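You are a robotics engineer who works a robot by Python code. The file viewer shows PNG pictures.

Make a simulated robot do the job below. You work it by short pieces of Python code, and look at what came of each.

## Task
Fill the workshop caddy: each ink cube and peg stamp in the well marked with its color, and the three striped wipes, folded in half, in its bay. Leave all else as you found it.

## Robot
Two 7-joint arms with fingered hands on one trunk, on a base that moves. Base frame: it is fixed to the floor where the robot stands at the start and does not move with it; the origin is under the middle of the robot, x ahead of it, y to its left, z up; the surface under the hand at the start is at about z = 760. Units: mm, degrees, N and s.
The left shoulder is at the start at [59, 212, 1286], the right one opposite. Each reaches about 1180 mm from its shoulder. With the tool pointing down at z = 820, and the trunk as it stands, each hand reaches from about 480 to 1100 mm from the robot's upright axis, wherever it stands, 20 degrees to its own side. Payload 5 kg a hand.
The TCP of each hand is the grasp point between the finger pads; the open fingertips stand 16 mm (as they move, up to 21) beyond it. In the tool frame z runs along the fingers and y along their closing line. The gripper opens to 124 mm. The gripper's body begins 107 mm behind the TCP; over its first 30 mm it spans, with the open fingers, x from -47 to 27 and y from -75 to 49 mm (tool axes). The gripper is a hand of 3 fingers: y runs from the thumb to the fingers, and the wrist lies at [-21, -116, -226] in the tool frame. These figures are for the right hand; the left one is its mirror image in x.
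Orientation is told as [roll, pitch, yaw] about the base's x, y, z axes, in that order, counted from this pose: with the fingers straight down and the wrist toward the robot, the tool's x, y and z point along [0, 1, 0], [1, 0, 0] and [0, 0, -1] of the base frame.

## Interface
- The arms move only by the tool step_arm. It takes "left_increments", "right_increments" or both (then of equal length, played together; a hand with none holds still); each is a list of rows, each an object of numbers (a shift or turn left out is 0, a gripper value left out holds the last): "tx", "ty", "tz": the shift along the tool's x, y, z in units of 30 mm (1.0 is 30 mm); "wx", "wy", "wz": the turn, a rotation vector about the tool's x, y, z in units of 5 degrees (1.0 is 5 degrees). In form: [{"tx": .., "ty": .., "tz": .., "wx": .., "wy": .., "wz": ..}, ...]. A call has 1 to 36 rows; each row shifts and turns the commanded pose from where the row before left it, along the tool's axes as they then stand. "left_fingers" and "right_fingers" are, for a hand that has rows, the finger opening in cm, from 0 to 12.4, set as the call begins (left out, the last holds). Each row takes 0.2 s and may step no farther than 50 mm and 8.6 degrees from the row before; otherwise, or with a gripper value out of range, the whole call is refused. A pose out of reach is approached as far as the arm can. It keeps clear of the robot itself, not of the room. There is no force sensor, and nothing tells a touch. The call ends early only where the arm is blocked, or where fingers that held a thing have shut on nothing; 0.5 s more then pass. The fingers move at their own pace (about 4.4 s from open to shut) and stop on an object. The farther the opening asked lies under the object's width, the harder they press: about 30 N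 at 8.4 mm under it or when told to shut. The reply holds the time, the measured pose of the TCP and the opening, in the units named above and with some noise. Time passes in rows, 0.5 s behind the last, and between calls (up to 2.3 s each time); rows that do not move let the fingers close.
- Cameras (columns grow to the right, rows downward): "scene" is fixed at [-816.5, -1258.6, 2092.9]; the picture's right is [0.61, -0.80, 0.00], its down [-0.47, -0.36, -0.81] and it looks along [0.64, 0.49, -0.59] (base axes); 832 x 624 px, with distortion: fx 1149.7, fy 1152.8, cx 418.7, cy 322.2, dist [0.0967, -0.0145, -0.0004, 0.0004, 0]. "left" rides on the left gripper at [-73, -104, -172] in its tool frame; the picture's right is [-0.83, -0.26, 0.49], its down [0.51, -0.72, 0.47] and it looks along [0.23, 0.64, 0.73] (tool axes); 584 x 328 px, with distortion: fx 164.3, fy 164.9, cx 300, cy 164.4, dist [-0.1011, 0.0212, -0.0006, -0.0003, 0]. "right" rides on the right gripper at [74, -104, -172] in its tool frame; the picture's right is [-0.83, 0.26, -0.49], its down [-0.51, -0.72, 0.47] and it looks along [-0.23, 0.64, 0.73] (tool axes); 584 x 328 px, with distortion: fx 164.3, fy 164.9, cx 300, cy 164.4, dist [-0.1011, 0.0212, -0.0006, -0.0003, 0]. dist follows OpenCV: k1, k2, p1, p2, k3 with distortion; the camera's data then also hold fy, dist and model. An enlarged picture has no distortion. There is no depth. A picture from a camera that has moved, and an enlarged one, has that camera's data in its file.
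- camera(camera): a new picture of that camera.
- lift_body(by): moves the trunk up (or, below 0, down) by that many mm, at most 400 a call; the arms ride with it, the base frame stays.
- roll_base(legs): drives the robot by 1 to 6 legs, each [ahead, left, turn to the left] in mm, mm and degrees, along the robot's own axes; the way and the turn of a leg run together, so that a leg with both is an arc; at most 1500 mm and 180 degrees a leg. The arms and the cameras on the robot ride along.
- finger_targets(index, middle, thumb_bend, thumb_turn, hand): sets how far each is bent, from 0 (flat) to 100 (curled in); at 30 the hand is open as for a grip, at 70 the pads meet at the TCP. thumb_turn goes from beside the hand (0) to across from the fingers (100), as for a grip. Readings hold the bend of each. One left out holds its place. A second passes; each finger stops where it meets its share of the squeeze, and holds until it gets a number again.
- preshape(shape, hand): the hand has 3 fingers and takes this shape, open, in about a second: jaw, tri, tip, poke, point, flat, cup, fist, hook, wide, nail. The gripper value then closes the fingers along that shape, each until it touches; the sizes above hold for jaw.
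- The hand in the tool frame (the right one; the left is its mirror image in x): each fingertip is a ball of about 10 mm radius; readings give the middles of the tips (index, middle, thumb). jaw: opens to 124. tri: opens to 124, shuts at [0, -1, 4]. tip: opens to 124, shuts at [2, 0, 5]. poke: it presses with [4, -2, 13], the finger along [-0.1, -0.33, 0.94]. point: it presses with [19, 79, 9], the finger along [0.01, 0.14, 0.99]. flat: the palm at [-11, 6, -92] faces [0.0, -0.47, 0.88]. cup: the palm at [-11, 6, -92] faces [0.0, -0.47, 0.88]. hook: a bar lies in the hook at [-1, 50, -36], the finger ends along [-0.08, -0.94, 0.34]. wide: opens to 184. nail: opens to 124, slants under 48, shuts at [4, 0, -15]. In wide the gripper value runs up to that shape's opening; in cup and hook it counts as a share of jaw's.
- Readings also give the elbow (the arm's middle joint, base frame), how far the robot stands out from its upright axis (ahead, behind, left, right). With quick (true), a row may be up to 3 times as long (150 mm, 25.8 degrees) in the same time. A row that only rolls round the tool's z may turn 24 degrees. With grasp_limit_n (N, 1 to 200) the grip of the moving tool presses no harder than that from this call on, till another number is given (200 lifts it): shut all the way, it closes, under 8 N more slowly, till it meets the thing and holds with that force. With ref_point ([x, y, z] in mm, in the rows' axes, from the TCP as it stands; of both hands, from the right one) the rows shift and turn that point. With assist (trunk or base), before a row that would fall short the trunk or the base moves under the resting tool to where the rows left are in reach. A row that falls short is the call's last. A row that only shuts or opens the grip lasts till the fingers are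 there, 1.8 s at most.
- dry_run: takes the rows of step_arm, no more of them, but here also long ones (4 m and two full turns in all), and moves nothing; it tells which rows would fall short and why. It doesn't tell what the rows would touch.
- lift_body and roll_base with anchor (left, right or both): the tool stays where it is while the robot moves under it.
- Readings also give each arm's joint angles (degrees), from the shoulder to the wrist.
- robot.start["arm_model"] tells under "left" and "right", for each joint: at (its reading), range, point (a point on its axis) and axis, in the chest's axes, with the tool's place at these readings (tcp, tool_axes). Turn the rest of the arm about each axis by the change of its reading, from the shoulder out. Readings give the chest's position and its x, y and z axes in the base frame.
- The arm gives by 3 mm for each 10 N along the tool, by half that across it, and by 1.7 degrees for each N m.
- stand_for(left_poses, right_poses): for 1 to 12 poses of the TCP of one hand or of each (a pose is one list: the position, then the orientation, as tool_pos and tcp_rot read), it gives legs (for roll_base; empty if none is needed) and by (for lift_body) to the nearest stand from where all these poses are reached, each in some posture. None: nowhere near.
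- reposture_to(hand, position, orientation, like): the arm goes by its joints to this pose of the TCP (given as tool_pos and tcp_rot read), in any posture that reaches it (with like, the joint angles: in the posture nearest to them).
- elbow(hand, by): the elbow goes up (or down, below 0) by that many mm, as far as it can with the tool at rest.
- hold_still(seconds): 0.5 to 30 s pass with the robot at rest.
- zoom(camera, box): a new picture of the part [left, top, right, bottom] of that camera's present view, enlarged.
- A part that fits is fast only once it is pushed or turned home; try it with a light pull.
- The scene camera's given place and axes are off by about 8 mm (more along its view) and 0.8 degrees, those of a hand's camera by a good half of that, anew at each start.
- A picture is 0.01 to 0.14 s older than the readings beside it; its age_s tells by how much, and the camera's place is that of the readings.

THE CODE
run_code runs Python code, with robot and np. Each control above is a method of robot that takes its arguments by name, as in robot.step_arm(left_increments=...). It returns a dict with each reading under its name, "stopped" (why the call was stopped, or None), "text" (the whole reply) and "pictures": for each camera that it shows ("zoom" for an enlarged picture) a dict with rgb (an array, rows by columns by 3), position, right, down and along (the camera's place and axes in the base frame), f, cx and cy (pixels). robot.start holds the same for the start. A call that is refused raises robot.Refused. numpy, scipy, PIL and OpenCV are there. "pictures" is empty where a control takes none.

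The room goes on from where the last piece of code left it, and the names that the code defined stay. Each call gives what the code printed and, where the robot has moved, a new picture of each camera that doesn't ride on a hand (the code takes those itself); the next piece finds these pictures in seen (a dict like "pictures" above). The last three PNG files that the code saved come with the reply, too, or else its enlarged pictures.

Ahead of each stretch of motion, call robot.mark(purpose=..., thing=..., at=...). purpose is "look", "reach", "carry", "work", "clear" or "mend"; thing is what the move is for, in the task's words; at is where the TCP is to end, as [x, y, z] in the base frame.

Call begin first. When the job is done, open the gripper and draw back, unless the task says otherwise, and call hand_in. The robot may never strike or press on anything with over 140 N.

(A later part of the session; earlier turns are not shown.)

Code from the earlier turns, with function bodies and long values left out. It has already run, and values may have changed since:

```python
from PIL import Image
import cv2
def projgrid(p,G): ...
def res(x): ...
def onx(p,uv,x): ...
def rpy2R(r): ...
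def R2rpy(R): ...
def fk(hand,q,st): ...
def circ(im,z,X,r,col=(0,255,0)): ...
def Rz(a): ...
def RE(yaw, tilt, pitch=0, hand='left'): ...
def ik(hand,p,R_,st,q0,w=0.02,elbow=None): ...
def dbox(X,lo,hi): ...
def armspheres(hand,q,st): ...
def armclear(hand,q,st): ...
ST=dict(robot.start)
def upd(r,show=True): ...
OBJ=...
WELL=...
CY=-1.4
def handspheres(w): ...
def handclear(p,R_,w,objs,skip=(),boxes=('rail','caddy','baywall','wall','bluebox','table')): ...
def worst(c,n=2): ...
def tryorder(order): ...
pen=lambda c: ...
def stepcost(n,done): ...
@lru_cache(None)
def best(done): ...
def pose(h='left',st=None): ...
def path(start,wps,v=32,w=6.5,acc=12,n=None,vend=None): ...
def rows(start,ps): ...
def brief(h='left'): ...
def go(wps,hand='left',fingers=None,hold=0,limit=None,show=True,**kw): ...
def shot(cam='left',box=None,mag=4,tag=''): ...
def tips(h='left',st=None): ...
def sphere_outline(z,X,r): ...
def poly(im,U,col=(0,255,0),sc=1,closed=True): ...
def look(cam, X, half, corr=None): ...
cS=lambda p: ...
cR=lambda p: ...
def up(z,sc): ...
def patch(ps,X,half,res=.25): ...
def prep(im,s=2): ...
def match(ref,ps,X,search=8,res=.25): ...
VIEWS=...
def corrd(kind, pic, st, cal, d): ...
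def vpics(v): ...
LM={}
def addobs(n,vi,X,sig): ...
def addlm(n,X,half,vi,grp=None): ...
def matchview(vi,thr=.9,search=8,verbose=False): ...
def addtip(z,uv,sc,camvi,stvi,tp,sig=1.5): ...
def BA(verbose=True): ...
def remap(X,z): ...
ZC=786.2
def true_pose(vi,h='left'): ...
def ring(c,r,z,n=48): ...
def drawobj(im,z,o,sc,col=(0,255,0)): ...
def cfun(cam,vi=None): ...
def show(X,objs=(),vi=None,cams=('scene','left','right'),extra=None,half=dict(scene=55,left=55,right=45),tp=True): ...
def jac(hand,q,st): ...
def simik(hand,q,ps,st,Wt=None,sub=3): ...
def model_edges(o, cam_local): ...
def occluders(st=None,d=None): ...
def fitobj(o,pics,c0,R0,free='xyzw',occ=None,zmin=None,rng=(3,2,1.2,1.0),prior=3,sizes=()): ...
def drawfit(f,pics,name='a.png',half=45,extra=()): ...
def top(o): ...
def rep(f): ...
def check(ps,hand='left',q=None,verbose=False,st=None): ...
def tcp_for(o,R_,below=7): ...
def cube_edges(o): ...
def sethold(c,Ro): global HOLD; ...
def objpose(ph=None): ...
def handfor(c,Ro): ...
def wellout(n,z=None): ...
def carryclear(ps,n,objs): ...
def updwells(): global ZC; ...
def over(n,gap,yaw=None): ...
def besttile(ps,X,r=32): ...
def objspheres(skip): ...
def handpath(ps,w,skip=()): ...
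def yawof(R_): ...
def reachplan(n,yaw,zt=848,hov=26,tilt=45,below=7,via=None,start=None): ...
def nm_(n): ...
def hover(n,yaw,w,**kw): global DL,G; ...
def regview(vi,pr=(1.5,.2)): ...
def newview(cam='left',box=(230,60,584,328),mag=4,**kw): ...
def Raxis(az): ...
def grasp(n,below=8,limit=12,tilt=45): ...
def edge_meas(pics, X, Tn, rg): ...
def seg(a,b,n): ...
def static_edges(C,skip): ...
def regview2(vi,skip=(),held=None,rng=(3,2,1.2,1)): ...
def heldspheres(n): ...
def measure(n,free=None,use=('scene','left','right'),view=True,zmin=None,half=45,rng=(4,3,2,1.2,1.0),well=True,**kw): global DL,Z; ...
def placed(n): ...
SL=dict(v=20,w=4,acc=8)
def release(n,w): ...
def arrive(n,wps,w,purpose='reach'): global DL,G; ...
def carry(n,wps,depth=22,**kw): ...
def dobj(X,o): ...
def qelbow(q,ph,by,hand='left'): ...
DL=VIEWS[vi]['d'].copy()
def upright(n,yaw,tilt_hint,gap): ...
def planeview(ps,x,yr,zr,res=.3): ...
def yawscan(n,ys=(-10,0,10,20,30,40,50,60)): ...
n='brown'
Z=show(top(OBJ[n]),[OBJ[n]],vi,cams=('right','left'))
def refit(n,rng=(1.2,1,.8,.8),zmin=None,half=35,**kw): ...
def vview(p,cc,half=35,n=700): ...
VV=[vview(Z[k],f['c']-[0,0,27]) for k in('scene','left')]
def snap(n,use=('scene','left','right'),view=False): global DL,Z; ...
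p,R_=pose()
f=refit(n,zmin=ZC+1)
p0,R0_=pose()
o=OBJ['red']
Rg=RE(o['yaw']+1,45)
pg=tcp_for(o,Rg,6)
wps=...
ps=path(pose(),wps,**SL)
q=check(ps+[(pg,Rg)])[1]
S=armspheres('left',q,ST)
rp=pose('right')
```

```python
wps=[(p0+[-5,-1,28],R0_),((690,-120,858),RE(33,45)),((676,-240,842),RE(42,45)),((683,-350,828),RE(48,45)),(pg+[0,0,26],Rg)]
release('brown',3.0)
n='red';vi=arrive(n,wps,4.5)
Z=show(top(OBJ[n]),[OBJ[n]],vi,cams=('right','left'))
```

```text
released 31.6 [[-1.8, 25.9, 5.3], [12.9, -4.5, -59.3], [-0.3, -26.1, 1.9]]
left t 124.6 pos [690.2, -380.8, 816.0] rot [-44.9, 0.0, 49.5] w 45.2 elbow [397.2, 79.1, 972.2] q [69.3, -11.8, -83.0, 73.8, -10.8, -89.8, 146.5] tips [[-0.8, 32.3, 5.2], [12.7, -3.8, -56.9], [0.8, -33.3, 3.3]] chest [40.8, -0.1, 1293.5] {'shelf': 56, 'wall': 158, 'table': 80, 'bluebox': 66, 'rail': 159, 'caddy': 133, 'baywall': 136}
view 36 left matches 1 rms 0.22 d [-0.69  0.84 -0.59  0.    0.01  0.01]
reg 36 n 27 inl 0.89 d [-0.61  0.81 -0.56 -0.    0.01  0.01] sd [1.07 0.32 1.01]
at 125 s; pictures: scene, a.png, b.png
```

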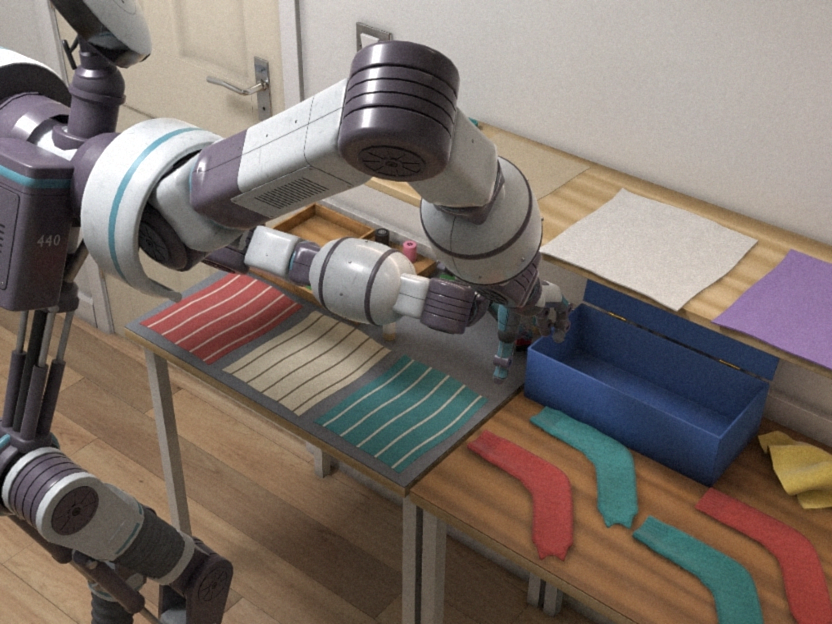

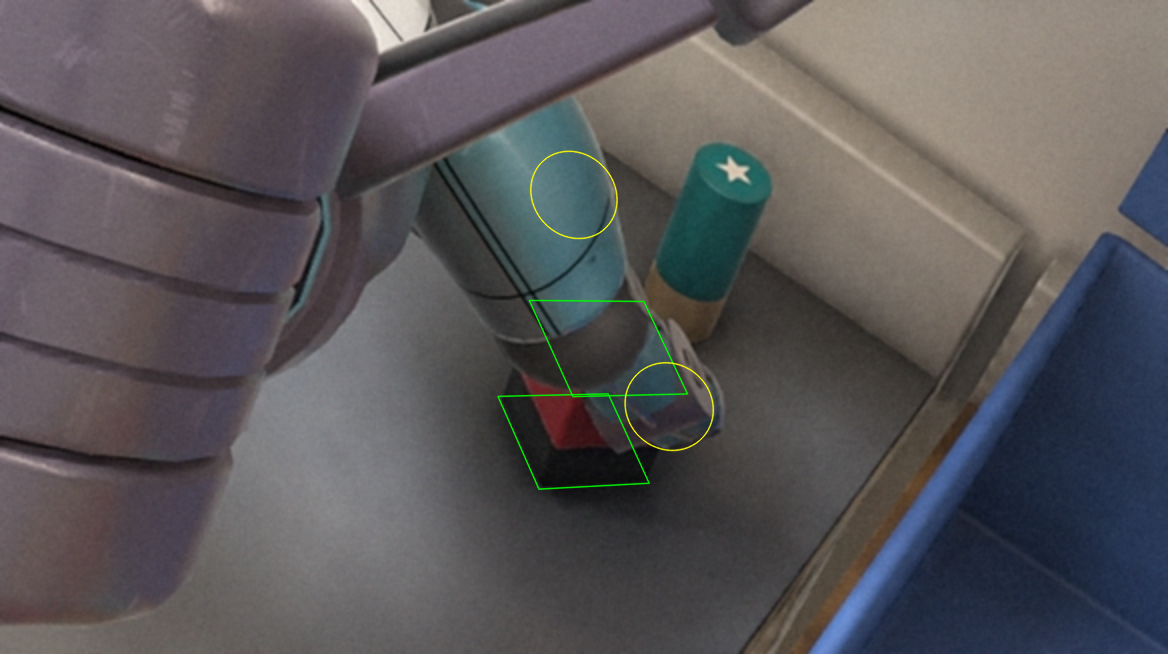

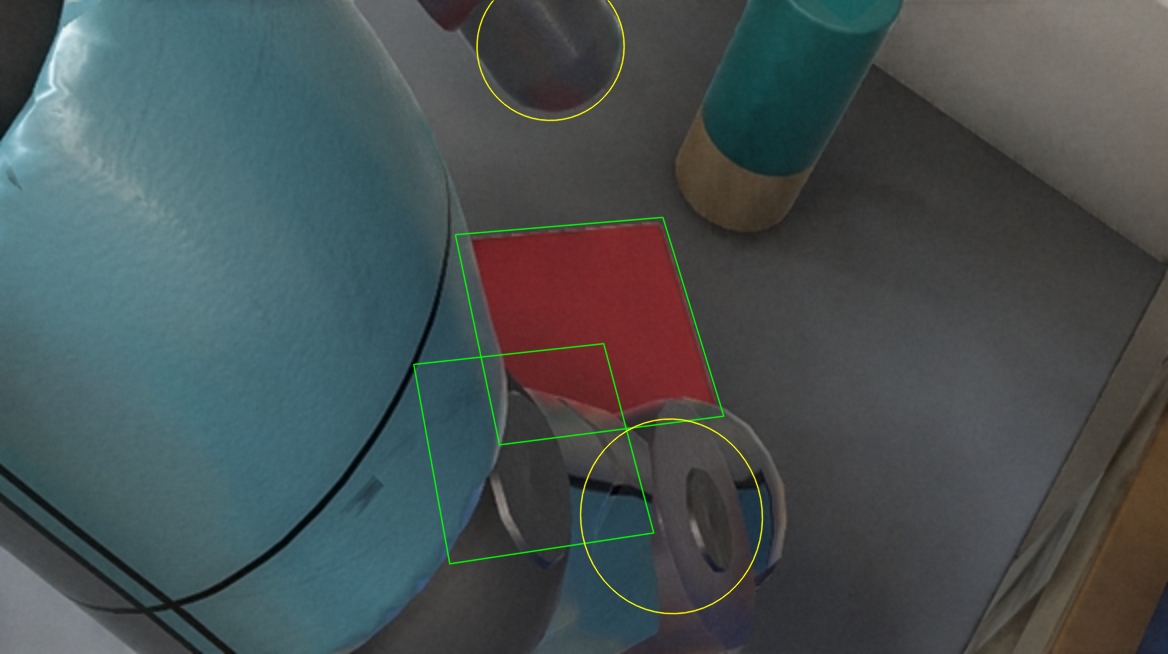

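```python
grasp('red',below=6)
f=measure(n,view=False,well=False,free='xyw',use=('left',),rng=(2.5,1.5,1));sethold(f['c'],f['R'])
ph=over(n,6) if False else handfor([*WELL[n],ZC+35+6],Rz(CY));ph=(ph[0]-[.6,-1.8,1.2],ph[1]);p0,R0_=pose();y1=yawof(ph[1]);print(y1)
wps=[(p0+[-4,3,26],R0_),((665,-290,832),RE(38,45)),((645,-150,852),RE(19,45)),((640,-15,855),RE(y1+3,45)),(ph[0]+[0,-2,20],ph[1]),ph]
carry(n,wps,16)
f=measure(n)
```

```text
left t 125.9 pos [691.9, -381.6, 791.9] rot [-44.9, 0.1, 49.5] w 45.2 elbow [392.0, 76.0, 967.1] q [68.6, -12.2, -84.0, 71.2, -11.3, -87.6, 148.0] tips [[-0.8, 32.3, 5.2], [12.7, -3.8, -56.9], [0.8, -33.3, 3.3]] chest [41.1, -0.0, 1293.2] {'shelf': 74, 'wall': 157, 'table': 56, 'bluebox': 58, 'rail': 150, 'caddy': 121, 'baywall': 133}
left t 127.6 pos [691.8, -381.6, 792.1] rot [-44.9, 0.1, 49.5] w 24.6 elbow [392.0, 76.0, 967.1] q [68.6, -12.2, -84.0, 71.2, -11.3, -87.6, 148.0] tips [[-2.2, 20.4, 5.1], [12.4, -5.4, -64.2], [-0.4, -24.9, 2.2]] chest [41.1, 0.1, 1293.2] {'shelf': 74, 'wall': 157, 'table': 57, 'bluebox': 58, 'rail': 150, 'caddy': 121, 'baywall': 133}
c [ 693.31 -383.44  794.87] eul [ 0.   0.  47.2] n [38] inl 0.76 sd [0.15 0.12 0.77]
moved [-0.09 -0.13  0.  ] axis [ 0.   0.  57.3] bottom [ 693.31 -383.44  759.87] to well [-46.75 415.08] gap -25.4 in hand [-4.71 -0.64 -0.01]
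0.9013615943597983
27 ({'shelf': 31, 'table': 62, 'bluebox': 60, 'caddy': 78, 'baywall': 63, 'jl': 11}, array([ 80.3,  53.2, -92.1, 113.3,  14.7, -26.8, 114.4]), array([ 325.,  573., 1115.])) [('o-cad', 4), ('orange', 13), ('yellow', 17), ('h-baywall', 21), ('h-caddy', 23)]
left t 133.5 pos [648.1, 35.5, 822.0] rot [-44.9, 0.0, 0.6] w 24.4 elbow [327.0, 572.0, 1116.1] q [80.9, 53.0, -92.6, 113.0, 14.6, -26.4, 114.6] tips [[-2.2, 20.4, 5.1], [13.2, -1.8, -70.8], [-1.0, -25.4, 3.3]] chest [41.0, 0.1, 1292.9] {'shelf': 135, 'wall': 139, 'table': 87, 'bluebox': 531, 'rail': 145, 'caddy': 78, 'baywall': 63}
view 37 left matches 21 rms 0.47 d [ 0.12 -1.72  0.87 -0.04 -0.09 -0.05]
reg 37 n 198 inl 0.88 d [ 0.03 -1.77  0.99 -0.01 -0.11 -0.03] sd [0.18 0.2  0.33]
view 38 right matches 24 rms 0.35 d [-1.36  0.61 -0.61 -0.05 -0.11  0.01]
c [646.37  30.11 827.4 ] eul [-0.16  0.41  0.11] n [69, 38, 69] inl 0.97 sd [0.1  0.08 0.08 0.26 0.29 0.45]
moved [-1.33 -3.05  2.63] axis [ 0.41  0.16 57.3 ] bottom [646.12  30.01 792.4 ] to well [0.45 1.64] gap 7.1 in hand [-5.66 -1.8  -0.58]
at 134 s; pictures: scene, a.png
```

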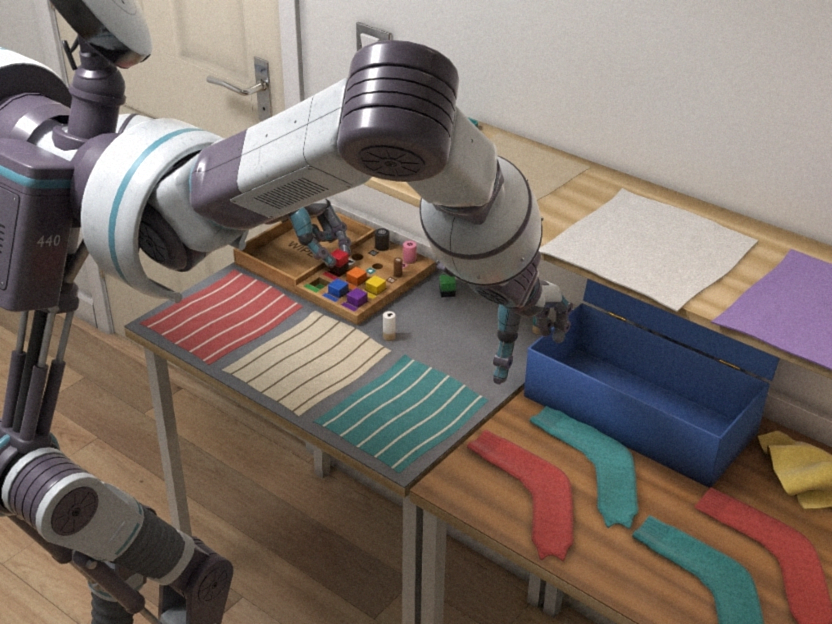

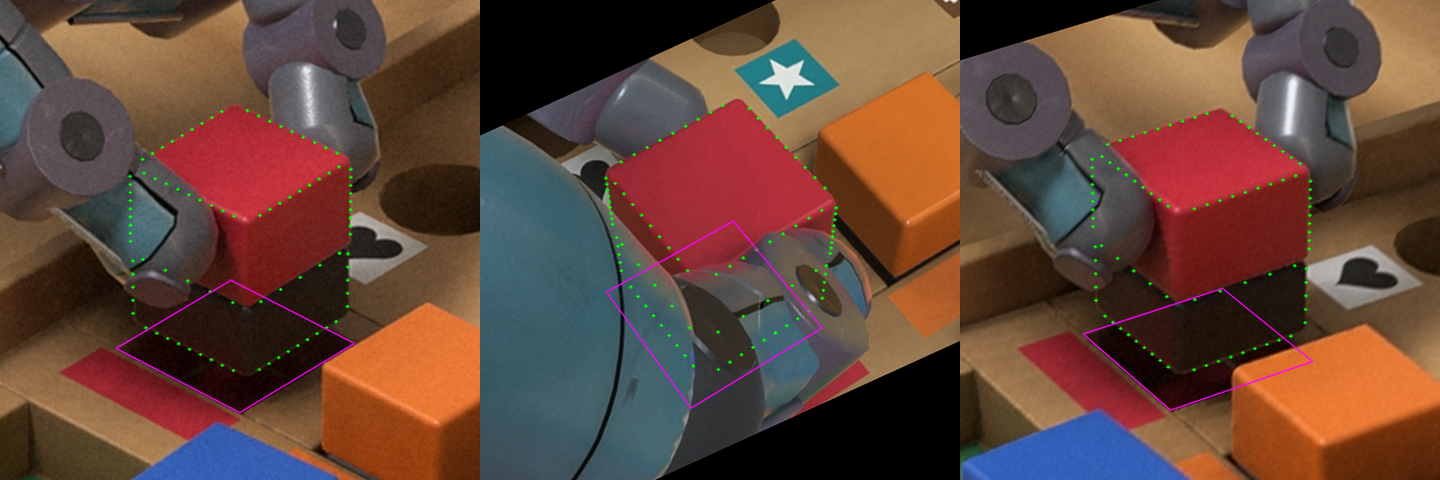

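```python
sethold(f['c'],f['R'])
go([over(n,2.5),over(n,-10.5)],v=4,acc=3)
f=measure(n,view=False,zmin=ZC+1,rng=(2,1.2,1))
OBJ['red']=placed('red');yawscan('teal');yawscan('white')
p0,R0_=pose();Rg=RE(35,45);pg=tcp_for(OBJ['teal'],Rg,8)
wps=[(p0+[0,0,26],R0_),((642,-10,853),RE(4,45)),((655,-150,852),RE(15,45)),((715,-320,844),RE(31,45)),(pg+[-1,1,30],Rg)]
ps=path(pose(),wps,**SL);print(len(ps),check(ps+[(pg,Rg)]),handpath(ps[3:],37))
```

```text
left t 135.0 pos [649.3, 38.0, 805.2] rot [-44.6, -0.4, -0.6] w 24.4 elbow [325.9, 570.0, 1108.9] q [79.8, 52.6, -92.7, 111.0, 13.9, -24.0, 113.3] tips [[-2.2, 20.4, 5.1], [13.2, -1.8, -70.8], [-1.0, -25.4, 3.3]] chest [41.2, -0.0, 1292.9] {'shelf': 148, 'wall': 136, 'table': 70, 'bluebox': 533, 'rail': 136, 'caddy': 65, 'baywall': 50}
c [647.17  32.34 810.77] eul [ 1.13 -0.19 -1.29] n [47, 39, 45] inl 0.95 sd [0.11 0.08 0.09 0.32 0.39 0.48]
moved [-0.25 -0.27  0.21] axis [-0.21 -1.12 57.29] bottom [647.3   33.03 775.78] to well [-0.73 -1.39] gap -9.5 in hand [-6.   -2.09 -0.53]
teal place [(-10, ('black', 6)), (0, ('black', 8)), (10, ('black', 8)), (20, ('black', 9)), (30, ('black', 13)), (40, ('orange', 16)), (50, ('orange', 18)), (60, ('brown', 14))]
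teal pick [(-10, ('wall', -7)), (0, ('rail', 5)), (10, ('rail', 7)), (20, ('rail', 10)), (30, ('rail', 13)), (40, ('rail', 16)), (50, ('rail', 20)), (60, ('rail', 24))]
white place [(-10, ('black', 6)), (0, ('black', 11)), (10, ('baywall', 13)), (20, ('baywall', 10)), (30, ('baywall', 7)), (40, ('baywall', 6)), (50, ('baywall', 5)), (60, ('baywall', 5))]
white pick [(-10, ('caddy', 36)), (0, ('purple', 31)), (10, ('purple', 27)), (20, ('purple', 24)), (30, ('purple', 23)), (40, ('purple', 25)), (50, ('purple', 31)), (60, ('caddy', 32))]
26 ({'shelf': 18, 'wall': 81, 'table': 72, 'rail': 88, 'caddy': 69, 'baywall': 55, 'jl': 16}, array([ 74.3,  -6.8, -83.4,  71.3,  -4.1, -70.9, 138.6]), array([430., 119., 995.])) [('teal', 18), ('rail', 27), ('brown', 28), ('wall', 30)]
at 135 s; pictures: scene, a.png
```

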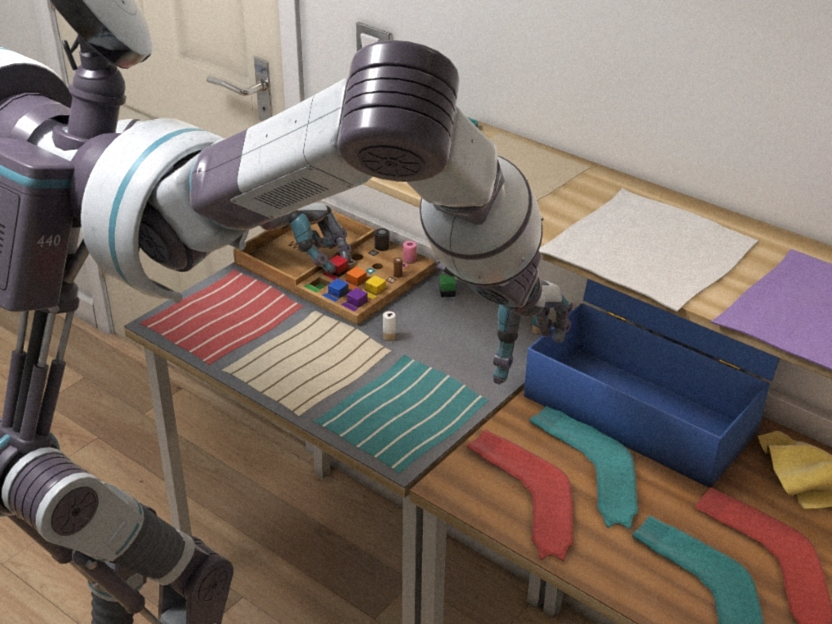

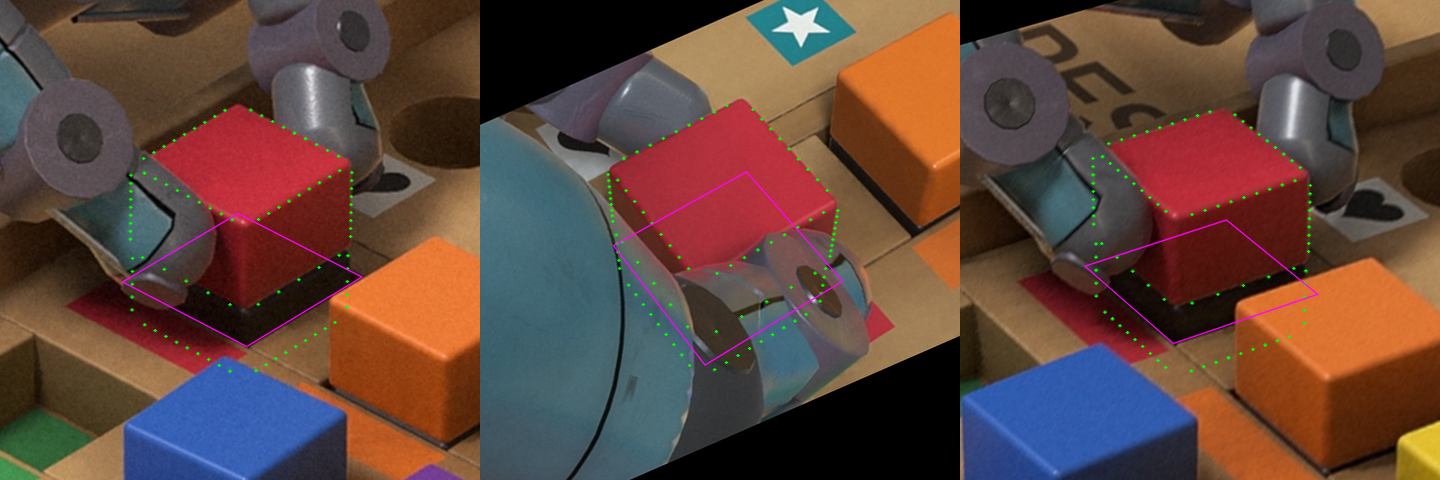

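```python
R2=RE(38,45);p2=tcp_for(placed('teal'),R2,8)
back=[(pg+[-3,1,24],Rg),((710,-300,840),RE(35,47)),((672,-150,858),RE(36,48)),((668,-70,866),RE(37,47)),((690,-25,862),R2),(p2+[0,0,21],R2),(p2,R2)]
for by in(0,-40,-70):
    q=qelbow(ST['left_joint angles'],pose(),by) if by else None;m,q,el=check(ps+[(pg,Rg)],q=q);print(by,m,el);print('   ',check(path((pg,Rg),back,**SL),q=q))
```

```text
0 {'shelf': 18, 'wall': 81, 'table': 72, 'rail': 88, 'caddy': 69, 'baywall': 55, 'jl': 16} [430. 119. 995.]
    ({'shelf': 21, 'wall': 81, 'table': 77, 'caddy': 58, 'baywall': 45, 'jl': 16}, array([ 70. ,  36. , -81.3, 111.6,  -2.9, -70.7, 139.7]), array([ 362.,  464., 1011.]))
-40 {'shelf': 31, 'wall': 81, 'table': 72, 'rail': 88, 'caddy': 69, 'baywall': 55, 'jl': 15} [392. 108. 955.]
    ({'shelf': 21, 'wall': 81, 'table': 71, 'caddy': 58, 'baywall': 45, 'jl': 15}, array([ 58.2,  33.3, -67. , 111.6,  -5.5, -69.9, 128.3]), array([313., 447., 952.]))
-70 {'shelf': 32, 'wall': 81, 'table': 54, 'rail': 88, 'caddy': 69, 'baywall': 55, 'jl': 13} [364.  95. 933.]
    ({'shelf': 21, 'wall': 81, 'table': 37, 'caddy': 58, 'baywall': 45, 'jl': 13}, array([ 50.8,  29.9, -57.6, 111.6,  -7.3, -69. , 120.1]), array([278., 424., 914.]))
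at 135 s; pictures: none, as the robot has not moved
```

```python
release('red',3.8)
n='teal';vi=arrive(n,wps,3.7)
Z=show(top(OBJ[n]),[OBJ[n]],vi,cams=('right','left'))
```

```text
released 36.8 [[-0.8, 28.7, 5.1], [12.8, -2.9, -59.2], [-1.0, -29.8, 3.9]]
left t 142.2 pos [749.6, -379.3, 838.0] rot [-44.9, 0.1, 34.6] w 36.0 elbow [450.1, 127.0, 1018.8] q [78.2, -5.9, -85.8, 74.7, 0.2, -73.6, 139.9] tips [[-0.8, 28.7, 5.1], [13.1, -3.9, -56.3], [-0.7, -28.8, 3.6]] chest [41.1, -0.1, 1293.3] {'shelf': 18, 'wall': 84, 'table': 103, 'bluebox': 98, 'rail': 109, 'caddy': 127, 'baywall': 144}
view 39 left matches 1 rms 0.17 d [-0.6   0.65 -0.4   0.    0.   -0.  ]
reg 39 n 2 inl 1.0 d [-0.6   0.65 -0.4   0.    0.    0.  ] sd [0.88 0.39 1.27]
at 142 s; pictures: scene, a.png, b.png
```

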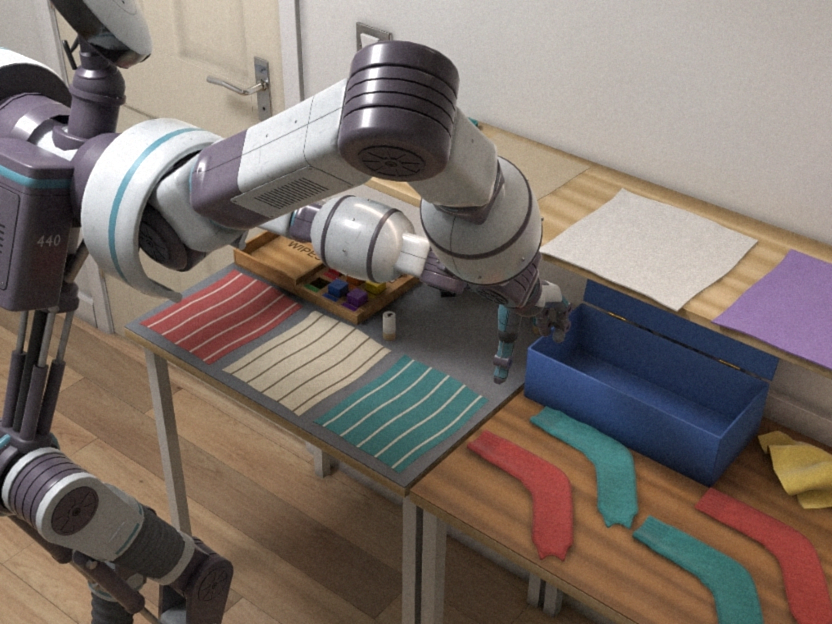

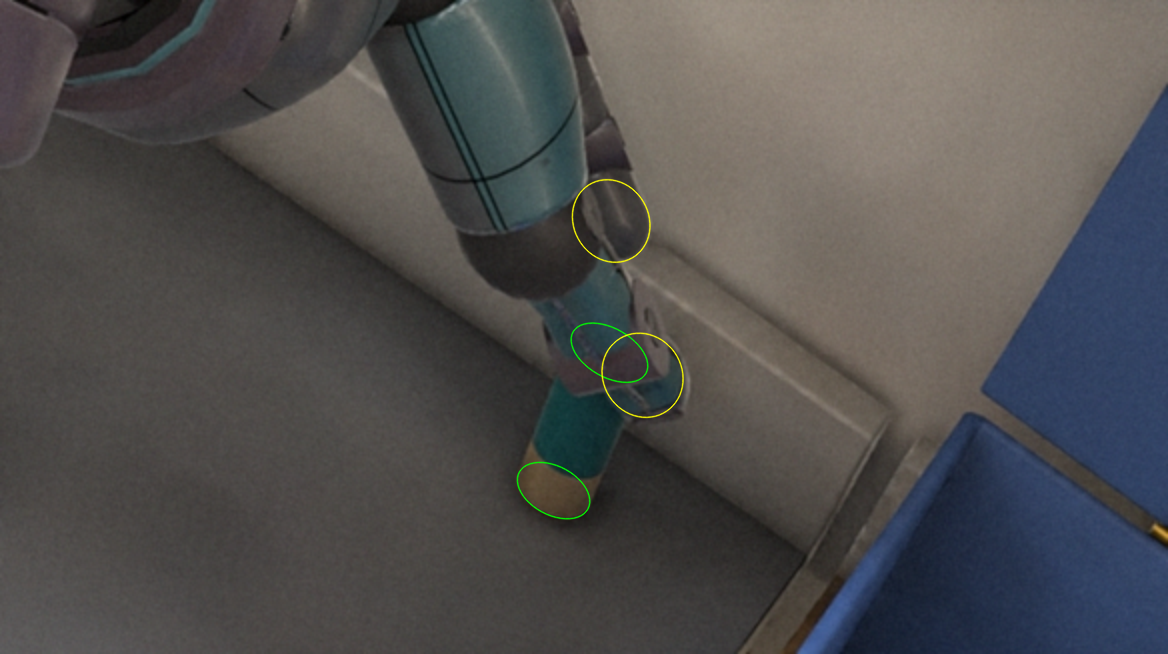

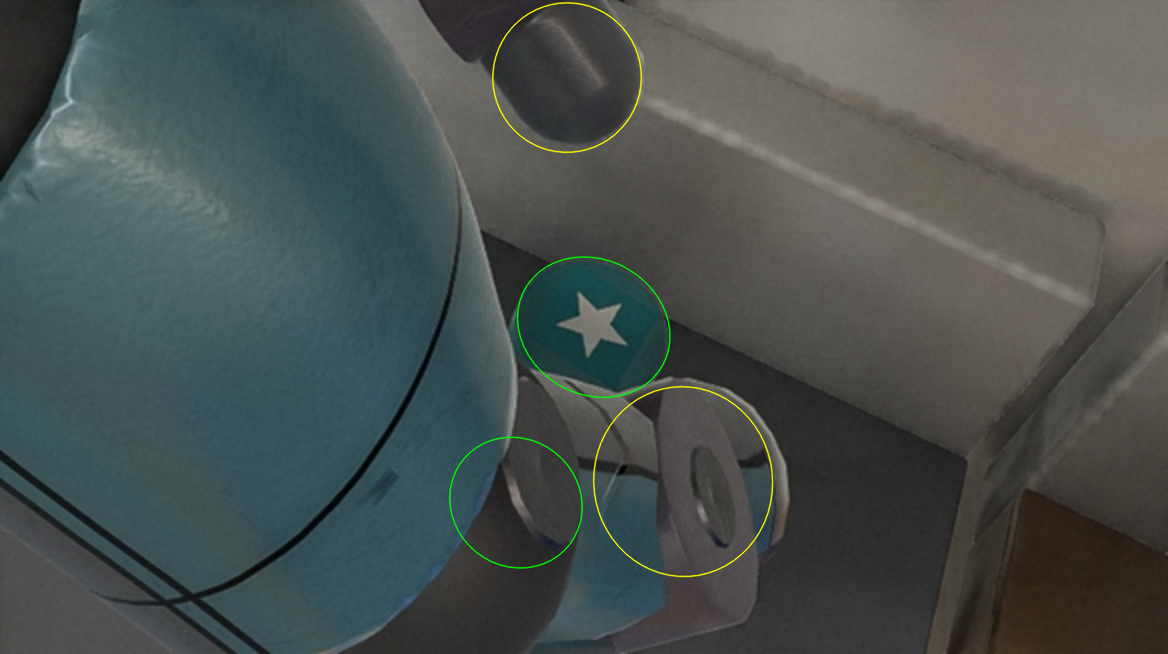

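```python
TP=np.array([-.8,-.7,4.2])
grasp('teal',below=8,limit=10);LM['tealT']['live']=False
snap(n,use=('left','right'));f=refit(n,rng=(2,1.2,1,.8))
sethold(f['c'],np.eye(3))
ph=over(n,6,38);ph=(ph[0]-[0,-1.2,.8],ph[1]);p0,R0_=pose()
wps=[(p0+[-3,1,24],R0_),((705,-300,838),RE(35,47)),((672,-150,858),RE(36,48)),((668,-70,867),RE(37,47)),((686,-24,862),ph[1]),(ph[0]+[-3,0,10],ph[1]),ph]
ps=path(pose(),wps,vend=4,**SL);print(len(ps),check(ps),carryclear(ps[2:],n,OBJ))
```

```text
left t 143.5 pos [754.5, -379.8, 809.0] rot [-45.4, 0.0, 35.1] w 36.0 elbow [439.1, 121.1, 1007.0] q [76.3, -6.7, -86.1, 71.1, -2.3, -70.8, 141.3] tips [[-0.8, 28.7, 5.1], [13.1, -3.9, -56.3], [-0.7, -28.8, 3.6]] chest [41.1, -0.1, 1293.3] {'shelf': 43, 'wall': 80, 'table': 73, 'bluebox': 92, 'rail': 87, 'caddy': 104, 'baywall': 132}
left t 145.2 pos [754.4, -379.6, 808.5] rot [-45.5, 0.0, 35.1] w 14.8 elbow [440.9, 121.0, 1009.8] q [76.8, -6.6, -86.9, 71.1, -1.8, -70.8, 141.9] tips [[-3.8, 15.5, 6.0], [11.9, -5.7, -64.7], [0.1, -20.0, 3.5]] chest [41.1, 0.1, 1293.2] {'shelf': 43, 'wall': 80, 'table': 72, 'bluebox': 93, 'rail': 86, 'caddy': 104, 'baywall': 133}
c [ 753.68 -382.61  813.99] eul [ 0.81 -1.38 -0.01] n [20, 38] inl 0.97 sd [0.67 0.16 0.71 0.38 0.61]
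moved [-1.38 -0.48  0.42] axis [-1.38 -0.81 57.28] bottom [ 754.96 -381.87  761.01] to well [-44.6  362.46] gap -24.3 in hand [-6.25 -2.2  -2.05]
26 ({'shelf': 21, 'wall': 80, 'table': 77, 'caddy': 77, 'baywall': 64, 'jl': 16}, array([ 75.1,  37. , -85.5, 113.1,  -0.6, -71.5, 142.9]), array([ 381.,  471., 1041.])) [('o-cad', 4), ('yellow', 15), ('orange', 15), ('brown', 22), ('h-black', 26)]
at 145 s; pictures: scene, a.png
```

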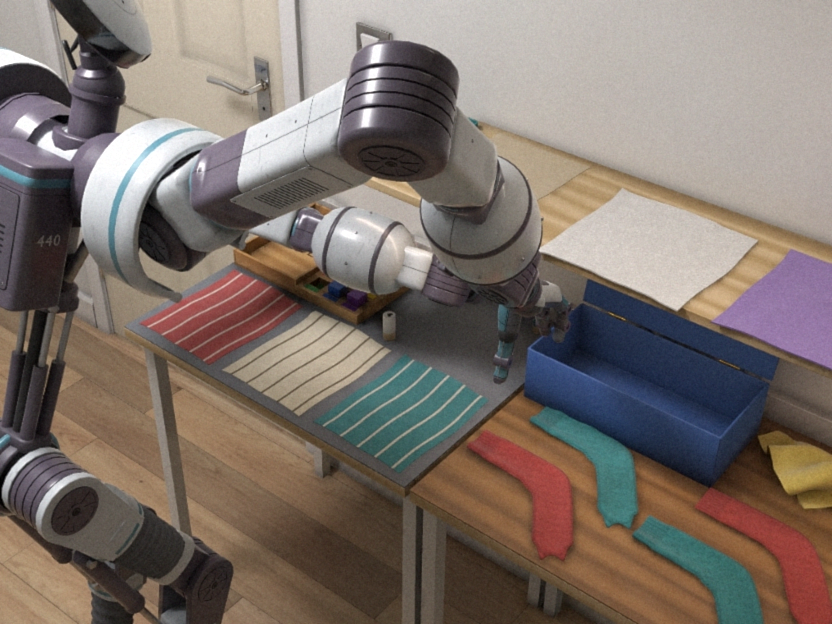

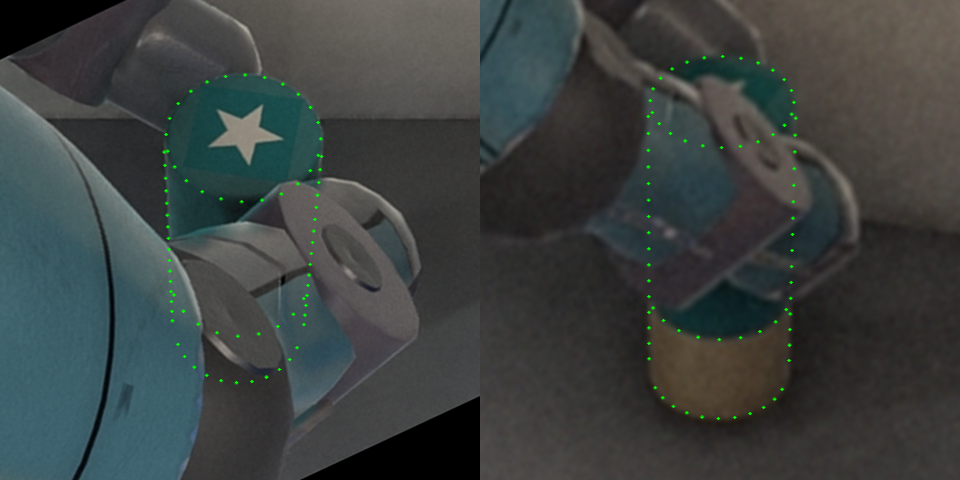

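```python
carry(n,wps,20)
snap(n,view=True);f=refit(n,rng=(2.5,1.5,1.2,1,.8))
```

```text
26 ({'shelf': 21, 'wall': 80, 'table': 77, 'caddy': 77, 'baywall': 64, 'jl': 16}, array([ 75.1,  37. , -85.5, 113.1,  -0.6, -71.5, 142.9]), array([ 381.,  471., 1041.])) [('o-cad', 4), ('yellow', 15), ('orange', 15), ('brown', 22), ('h-black', 26)]
left t 150.9 pos [710.8, -15.1, 840.0] rot [-45.1, 0.0, 37.8] w 14.8 elbow [379.0, 471.1, 1039.0] q [74.6, 37.0, -84.7, 113.3, -0.2, -71.6, 141.8] tips [[-2.5, 13.3, 4.5], [11.5, -3.1, -71.3], [-1.1, -21.3, 2.5]] chest [41.0, -0.0, 1293.6] {'shelf': 46, 'wall': 127, 'table': 104, 'bluebox': 422, 'rail': 143, 'caddy': 79, 'baywall': 66}
view 40 left matches 3 rms 0.19 d [-0.34 -0.82  0.27 -0.02  0.01  0.05]
reg 40 n 80 inl 0.95 d [-0.38 -0.89  0.41 -0.01  0.03  0.04] sd [0.38 0.26 0.65]
view 41 right matches 22 rms 0.36 d [-1.42  0.55 -0.79 -0.03 -0.09 -0.  ]
c [710.21 -19.87 846.64] eul [-0.42  0.94  2.69] n [49, 20, 56] inl 0.98 sd [0.18 0.12 0.16 0.3  0.36]
moved [-0.03 -1.69  1.16] axis [ 0.92  0.47 57.29] bottom [709.37 -20.3  793.65] to well [1.   0.89] gap 8.4 in hand [-6.49 -2.54 -2.32]
at 151 s; pictures: scene, a.png
```

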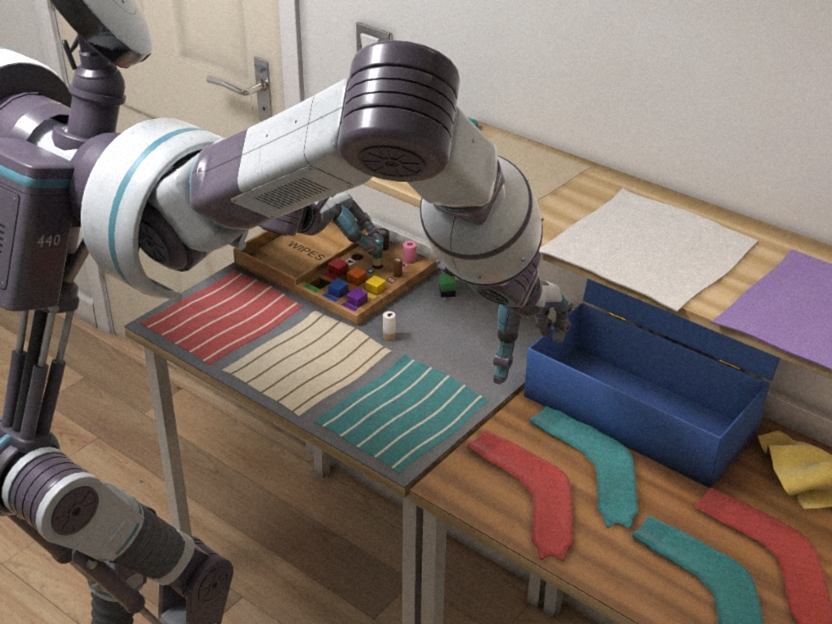

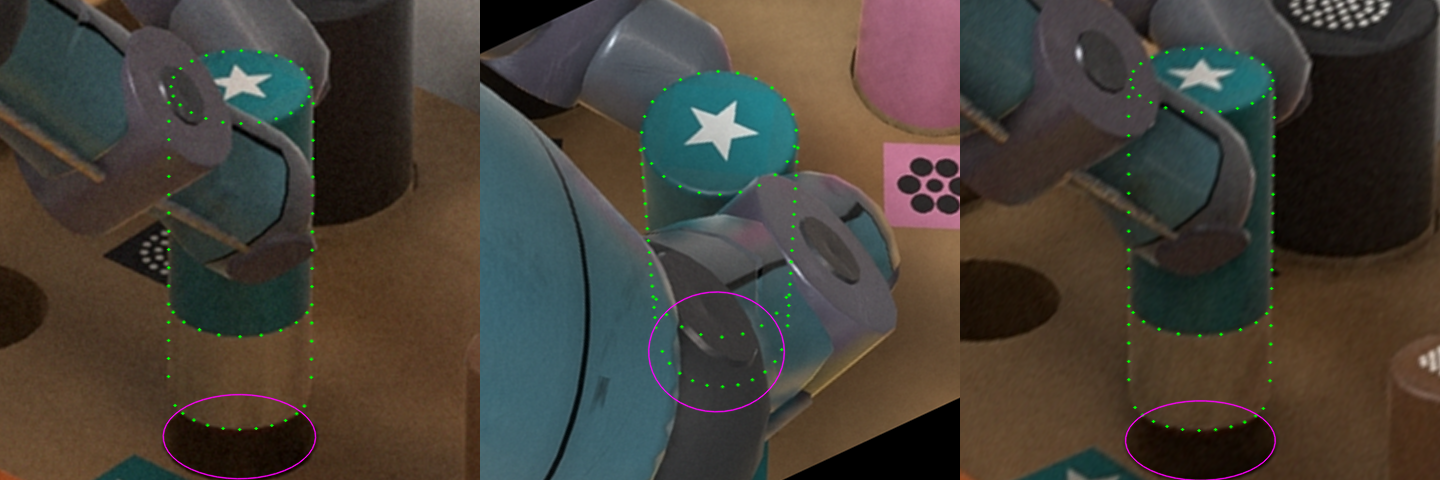

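```python
sethold(f['c'],f['R'])
go([over(n,2.5)],v=4,acc=3,hold=1)
snap(n,view=True);f=refit(n)
b=f['c']-f['R'][:,2]*53;e=WELL[n]-b[:2]
if np.linalg.norm(e)<1.0:
    p,R_=pose();go([(p+[*e*.7,-1.5],R_),(p+[*e*.7,-15.5],R_)],v=4,acc=3);snap(n);f=refit(n,zmin=ZC+1)
```

```text
left t 151.8 pos [711.8, -14.3, 834.7] rot [-45.2, -1.1, 37.8] w 14.8 elbow [378.8, 470.0, 1038.0] q [74.6, 36.8, -85.6, 112.7, -1.8, -71.6, 142.4] tips [[-2.5, 13.3, 4.5], [11.5, -3.1, -71.3], [-1.1, -21.3, 2.5]] chest [40.8, 0.1, 1293.7] {'shelf': 54, 'wall': 127, 'table': 98, 'bluebox': 419, 'rail': 140, 'caddy': 74, 'baywall': 60}
view 42 left matches 3 rms 0.2 d [-0.31 -0.9   0.29 -0.02  0.01  0.05]
reg 42 n 79 inl 0.95 d [-0.35 -0.98  0.43 -0.01  0.03  0.02] sd [0.38 0.25 0.64]
view 43 right matches 23 rms 0.35 d [-1.32  0.57 -0.78 -0.03 -0.09  0.  ]
c [711.03 -19.29 841.16] eul [0.15 0.12 2.7 ] n [50, 20, 57] inl 0.98 sd [0.18 0.12 0.16 0.28 0.33]
moved [-0.08 -0.16 -0.12] axis [ 0.12 -0.14 57.3 ] bottom [710.91 -19.16 788.16] to well [-0.55 -0.25] gap 2.9 in hand [-6.37 -2.67 -2.22]
left t 153.3 pos [710.9, -14.7, 819.1] rot [-45.2, -1.1, 37.8] w 14.8 elbow [375.1, 467.0, 1030.0] q [73.3, 36.4, -85.6, 111.4, -3.2, -70.6, 142.7] tips [[-2.5, 13.3, 4.5], [11.5, -3.1, -71.3], [-1.1, -21.3, 2.5]] chest [40.8, 0.0, 1293.6] {'shelf': 69, 'wall': 128, 'table': 82, 'bluebox': 414, 'rail': 133, 'caddy': 58, 'baywall': 45}
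c [710.01 -19.7  825.65] eul [ 1.08 -0.67  2.69] n [32, 19, 38] inl 0.94 sd [0.21 0.13 0.17 0.45 0.59]
moved [-0.19 -0.17 -0.03] axis [-0.62 -1.12 57.29] bottom [710.59 -18.67 772.66] to well [-0.23 -0.74] gap -12.6 in hand [-6.39 -2.77 -2.33]
at 153 s; pictures: scene, a.png
```

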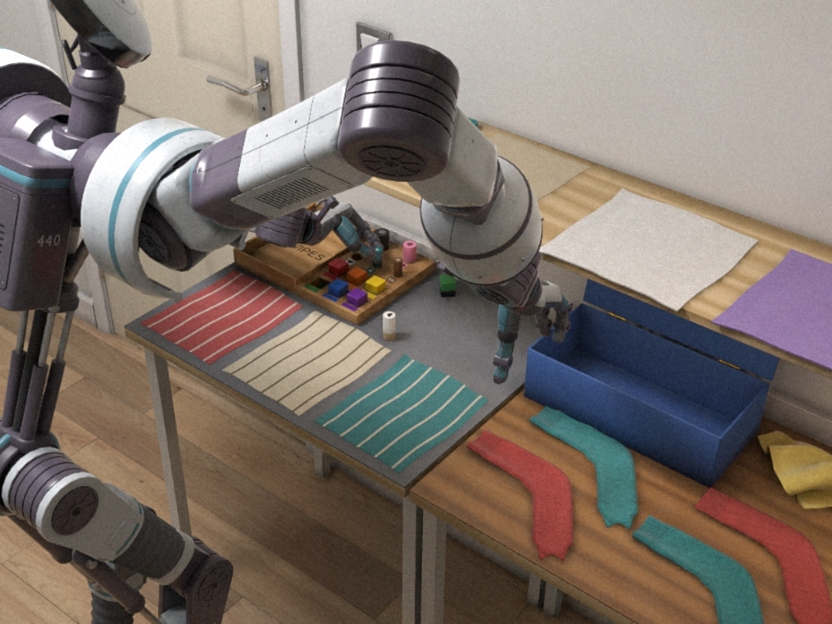

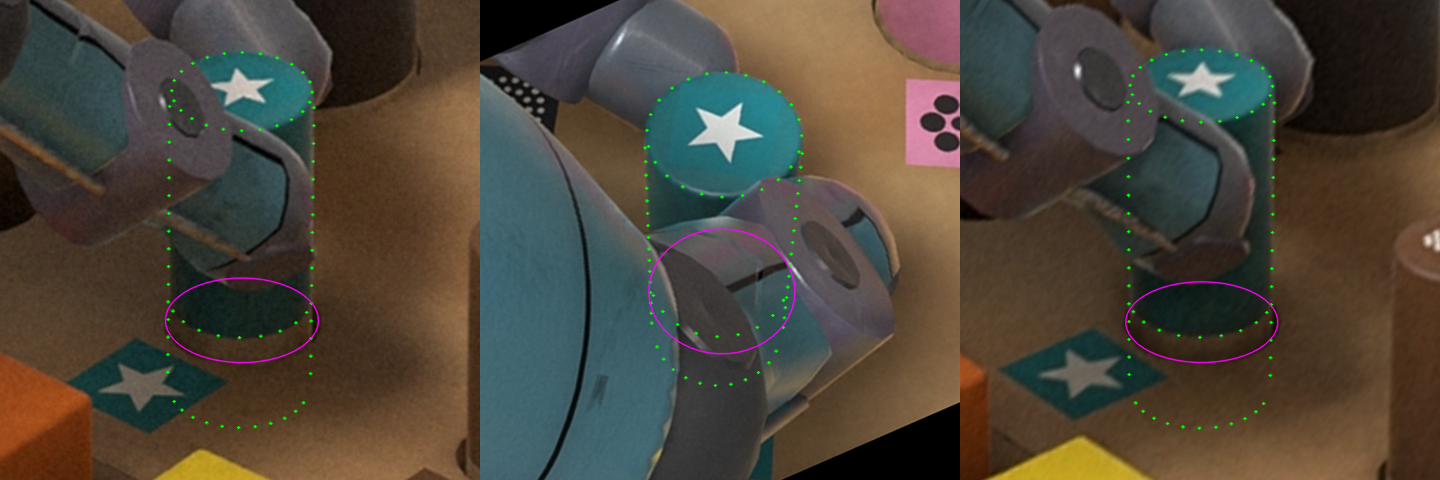

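```python
OBJ['teal']=placed('teal');o=OBJ['green']
for yaw in(42,50,56):
  for tilt in(45,40,35):
    R_=RE(yaw,tilt);p=tcp_for(o,R_,6);S=armspheres('left',ik('left',p,R_,ST,np.array(ST['left_joint angles']),elbow=980)[0],ST)
    print(yaw,tilt,worst(handclear(p,R_,44,OBJ,['green']),3),'body',{k:round((dobj(S[:,:3],OBJ[k])-S[:,3]).min()) for k in('brown','teal','yellow')})
p0,R0_=pose();Rg=RE(12,45);pg=tcp_for(OBJ['white'],Rg,8)
wps=[(p0+[-4,0,28],R0_),((665,-45,860),RE(31,45)),((590,-125,850),RE(18,45)),(pg+[0,1,30],Rg)]
ps=path(pose(),wps,**SL);print(len(ps),check(ps+[(pg,Rg)]),handpath(ps[3:],40),handpath([(pg,Rg)],40,['white']))
```

```text
42 45 [('brown', 7), ('table', 16), ('caddy', 16)] body {'brown': 8, 'teal': 46, 'yellow': 21}
42 40 [('brown', 15), ('table', 16), ('rail', 17)] body {'brown': 15, 'teal': 53, 'yellow': 31}
42 35 [('table', 16), ('rail', 16), ('pink', 21)] body {'brown': 22, 'teal': 60, 'yellow': 41}
50 45 [('brown', 2), ('table', 16), ('caddy', 17)] body {'brown': 18, 'teal': 57, 'yellow': 24}
50 40 [('brown', 9), ('table', 16), ('rail', 20)] body {'brown': 23, 'teal': 63, 'yellow': 34}
50 35 [('table', 16), ('brown', 16), ('rail', 20)] body {'brown': 29, 'teal': 69, 'yellow': 44}
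56 45 [('brown', 1), ('table', 16), ('caddy', 17)] body {'brown': 25, 'teal': 66, 'yellow': 28}
56 40 [('brown', 7), ('table', 16), ('caddy', 21)] body {'brown': 30, 'teal': 71, 'yellow': 37}
56 35 [('brown', 14), ('table', 16), ('caddy', 22)] body {'brown': 35, 'teal': 76, 'yellow': 47}
15 ({'shelf': 25, 'table': 72, 'caddy': 51, 'baywall': 50, 'jl': 22}, array([ 72.5,  30.3, -93.4, 118. ,  -4.8, -62.6, 133.6]), array([ 387.,  422., 1005.])) [('white', 17), ('teal', 21), ('brown', 36), ('yellow', 38)] [('purple', 26), ('caddy', 33), ('table', 33), ('yellow', 40)]
at 153 s; pictures: none, as the robot has not moved
```

```python
release('teal',3.3)
n='white';vi=arrive(n,wps,4.0)
Z=show(top(OBJ[n]),[OBJ[n]],vi,cams=('scene','left'))
```

```text
released 32.8 [[-0.6, 26.9, 5.1], [13.6, -4.1, -58.1], [0.0, -27.7, 3.9]]
left t 158.5 pos [561.5, -163.6, 837.9] rot [-45.1, -0.1, 12.4] w 37.6 elbow [396.0, 423.1, 1016.9] q [74.3, 30.5, -92.7, 120.7, -2.4, -65.2, 133.0] tips [[-1.3, 29.9, 5.2], [13.4, -3.6, -57.1], [-0.9, -31.7, 4.6]] chest [40.6, 0.1, 1293.9] {'shelf': 73, 'wall': 244, 'table': 101, 'bluebox': 329, 'rail': 247, 'caddy': 79, 'baywall': 131}
view 44 left matches 8 rms 1.46 d [ 0.65 -0.38  0.8  -0.03 -0.01 -0.06]
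reg 44 n 43 inl 0.95 d [ 0.42 -0.29  0.85 -0.03 -0.    0.01] sd [0.36 0.37 0.53]
at 159 s; pictures: scene, a.png, b.png
```

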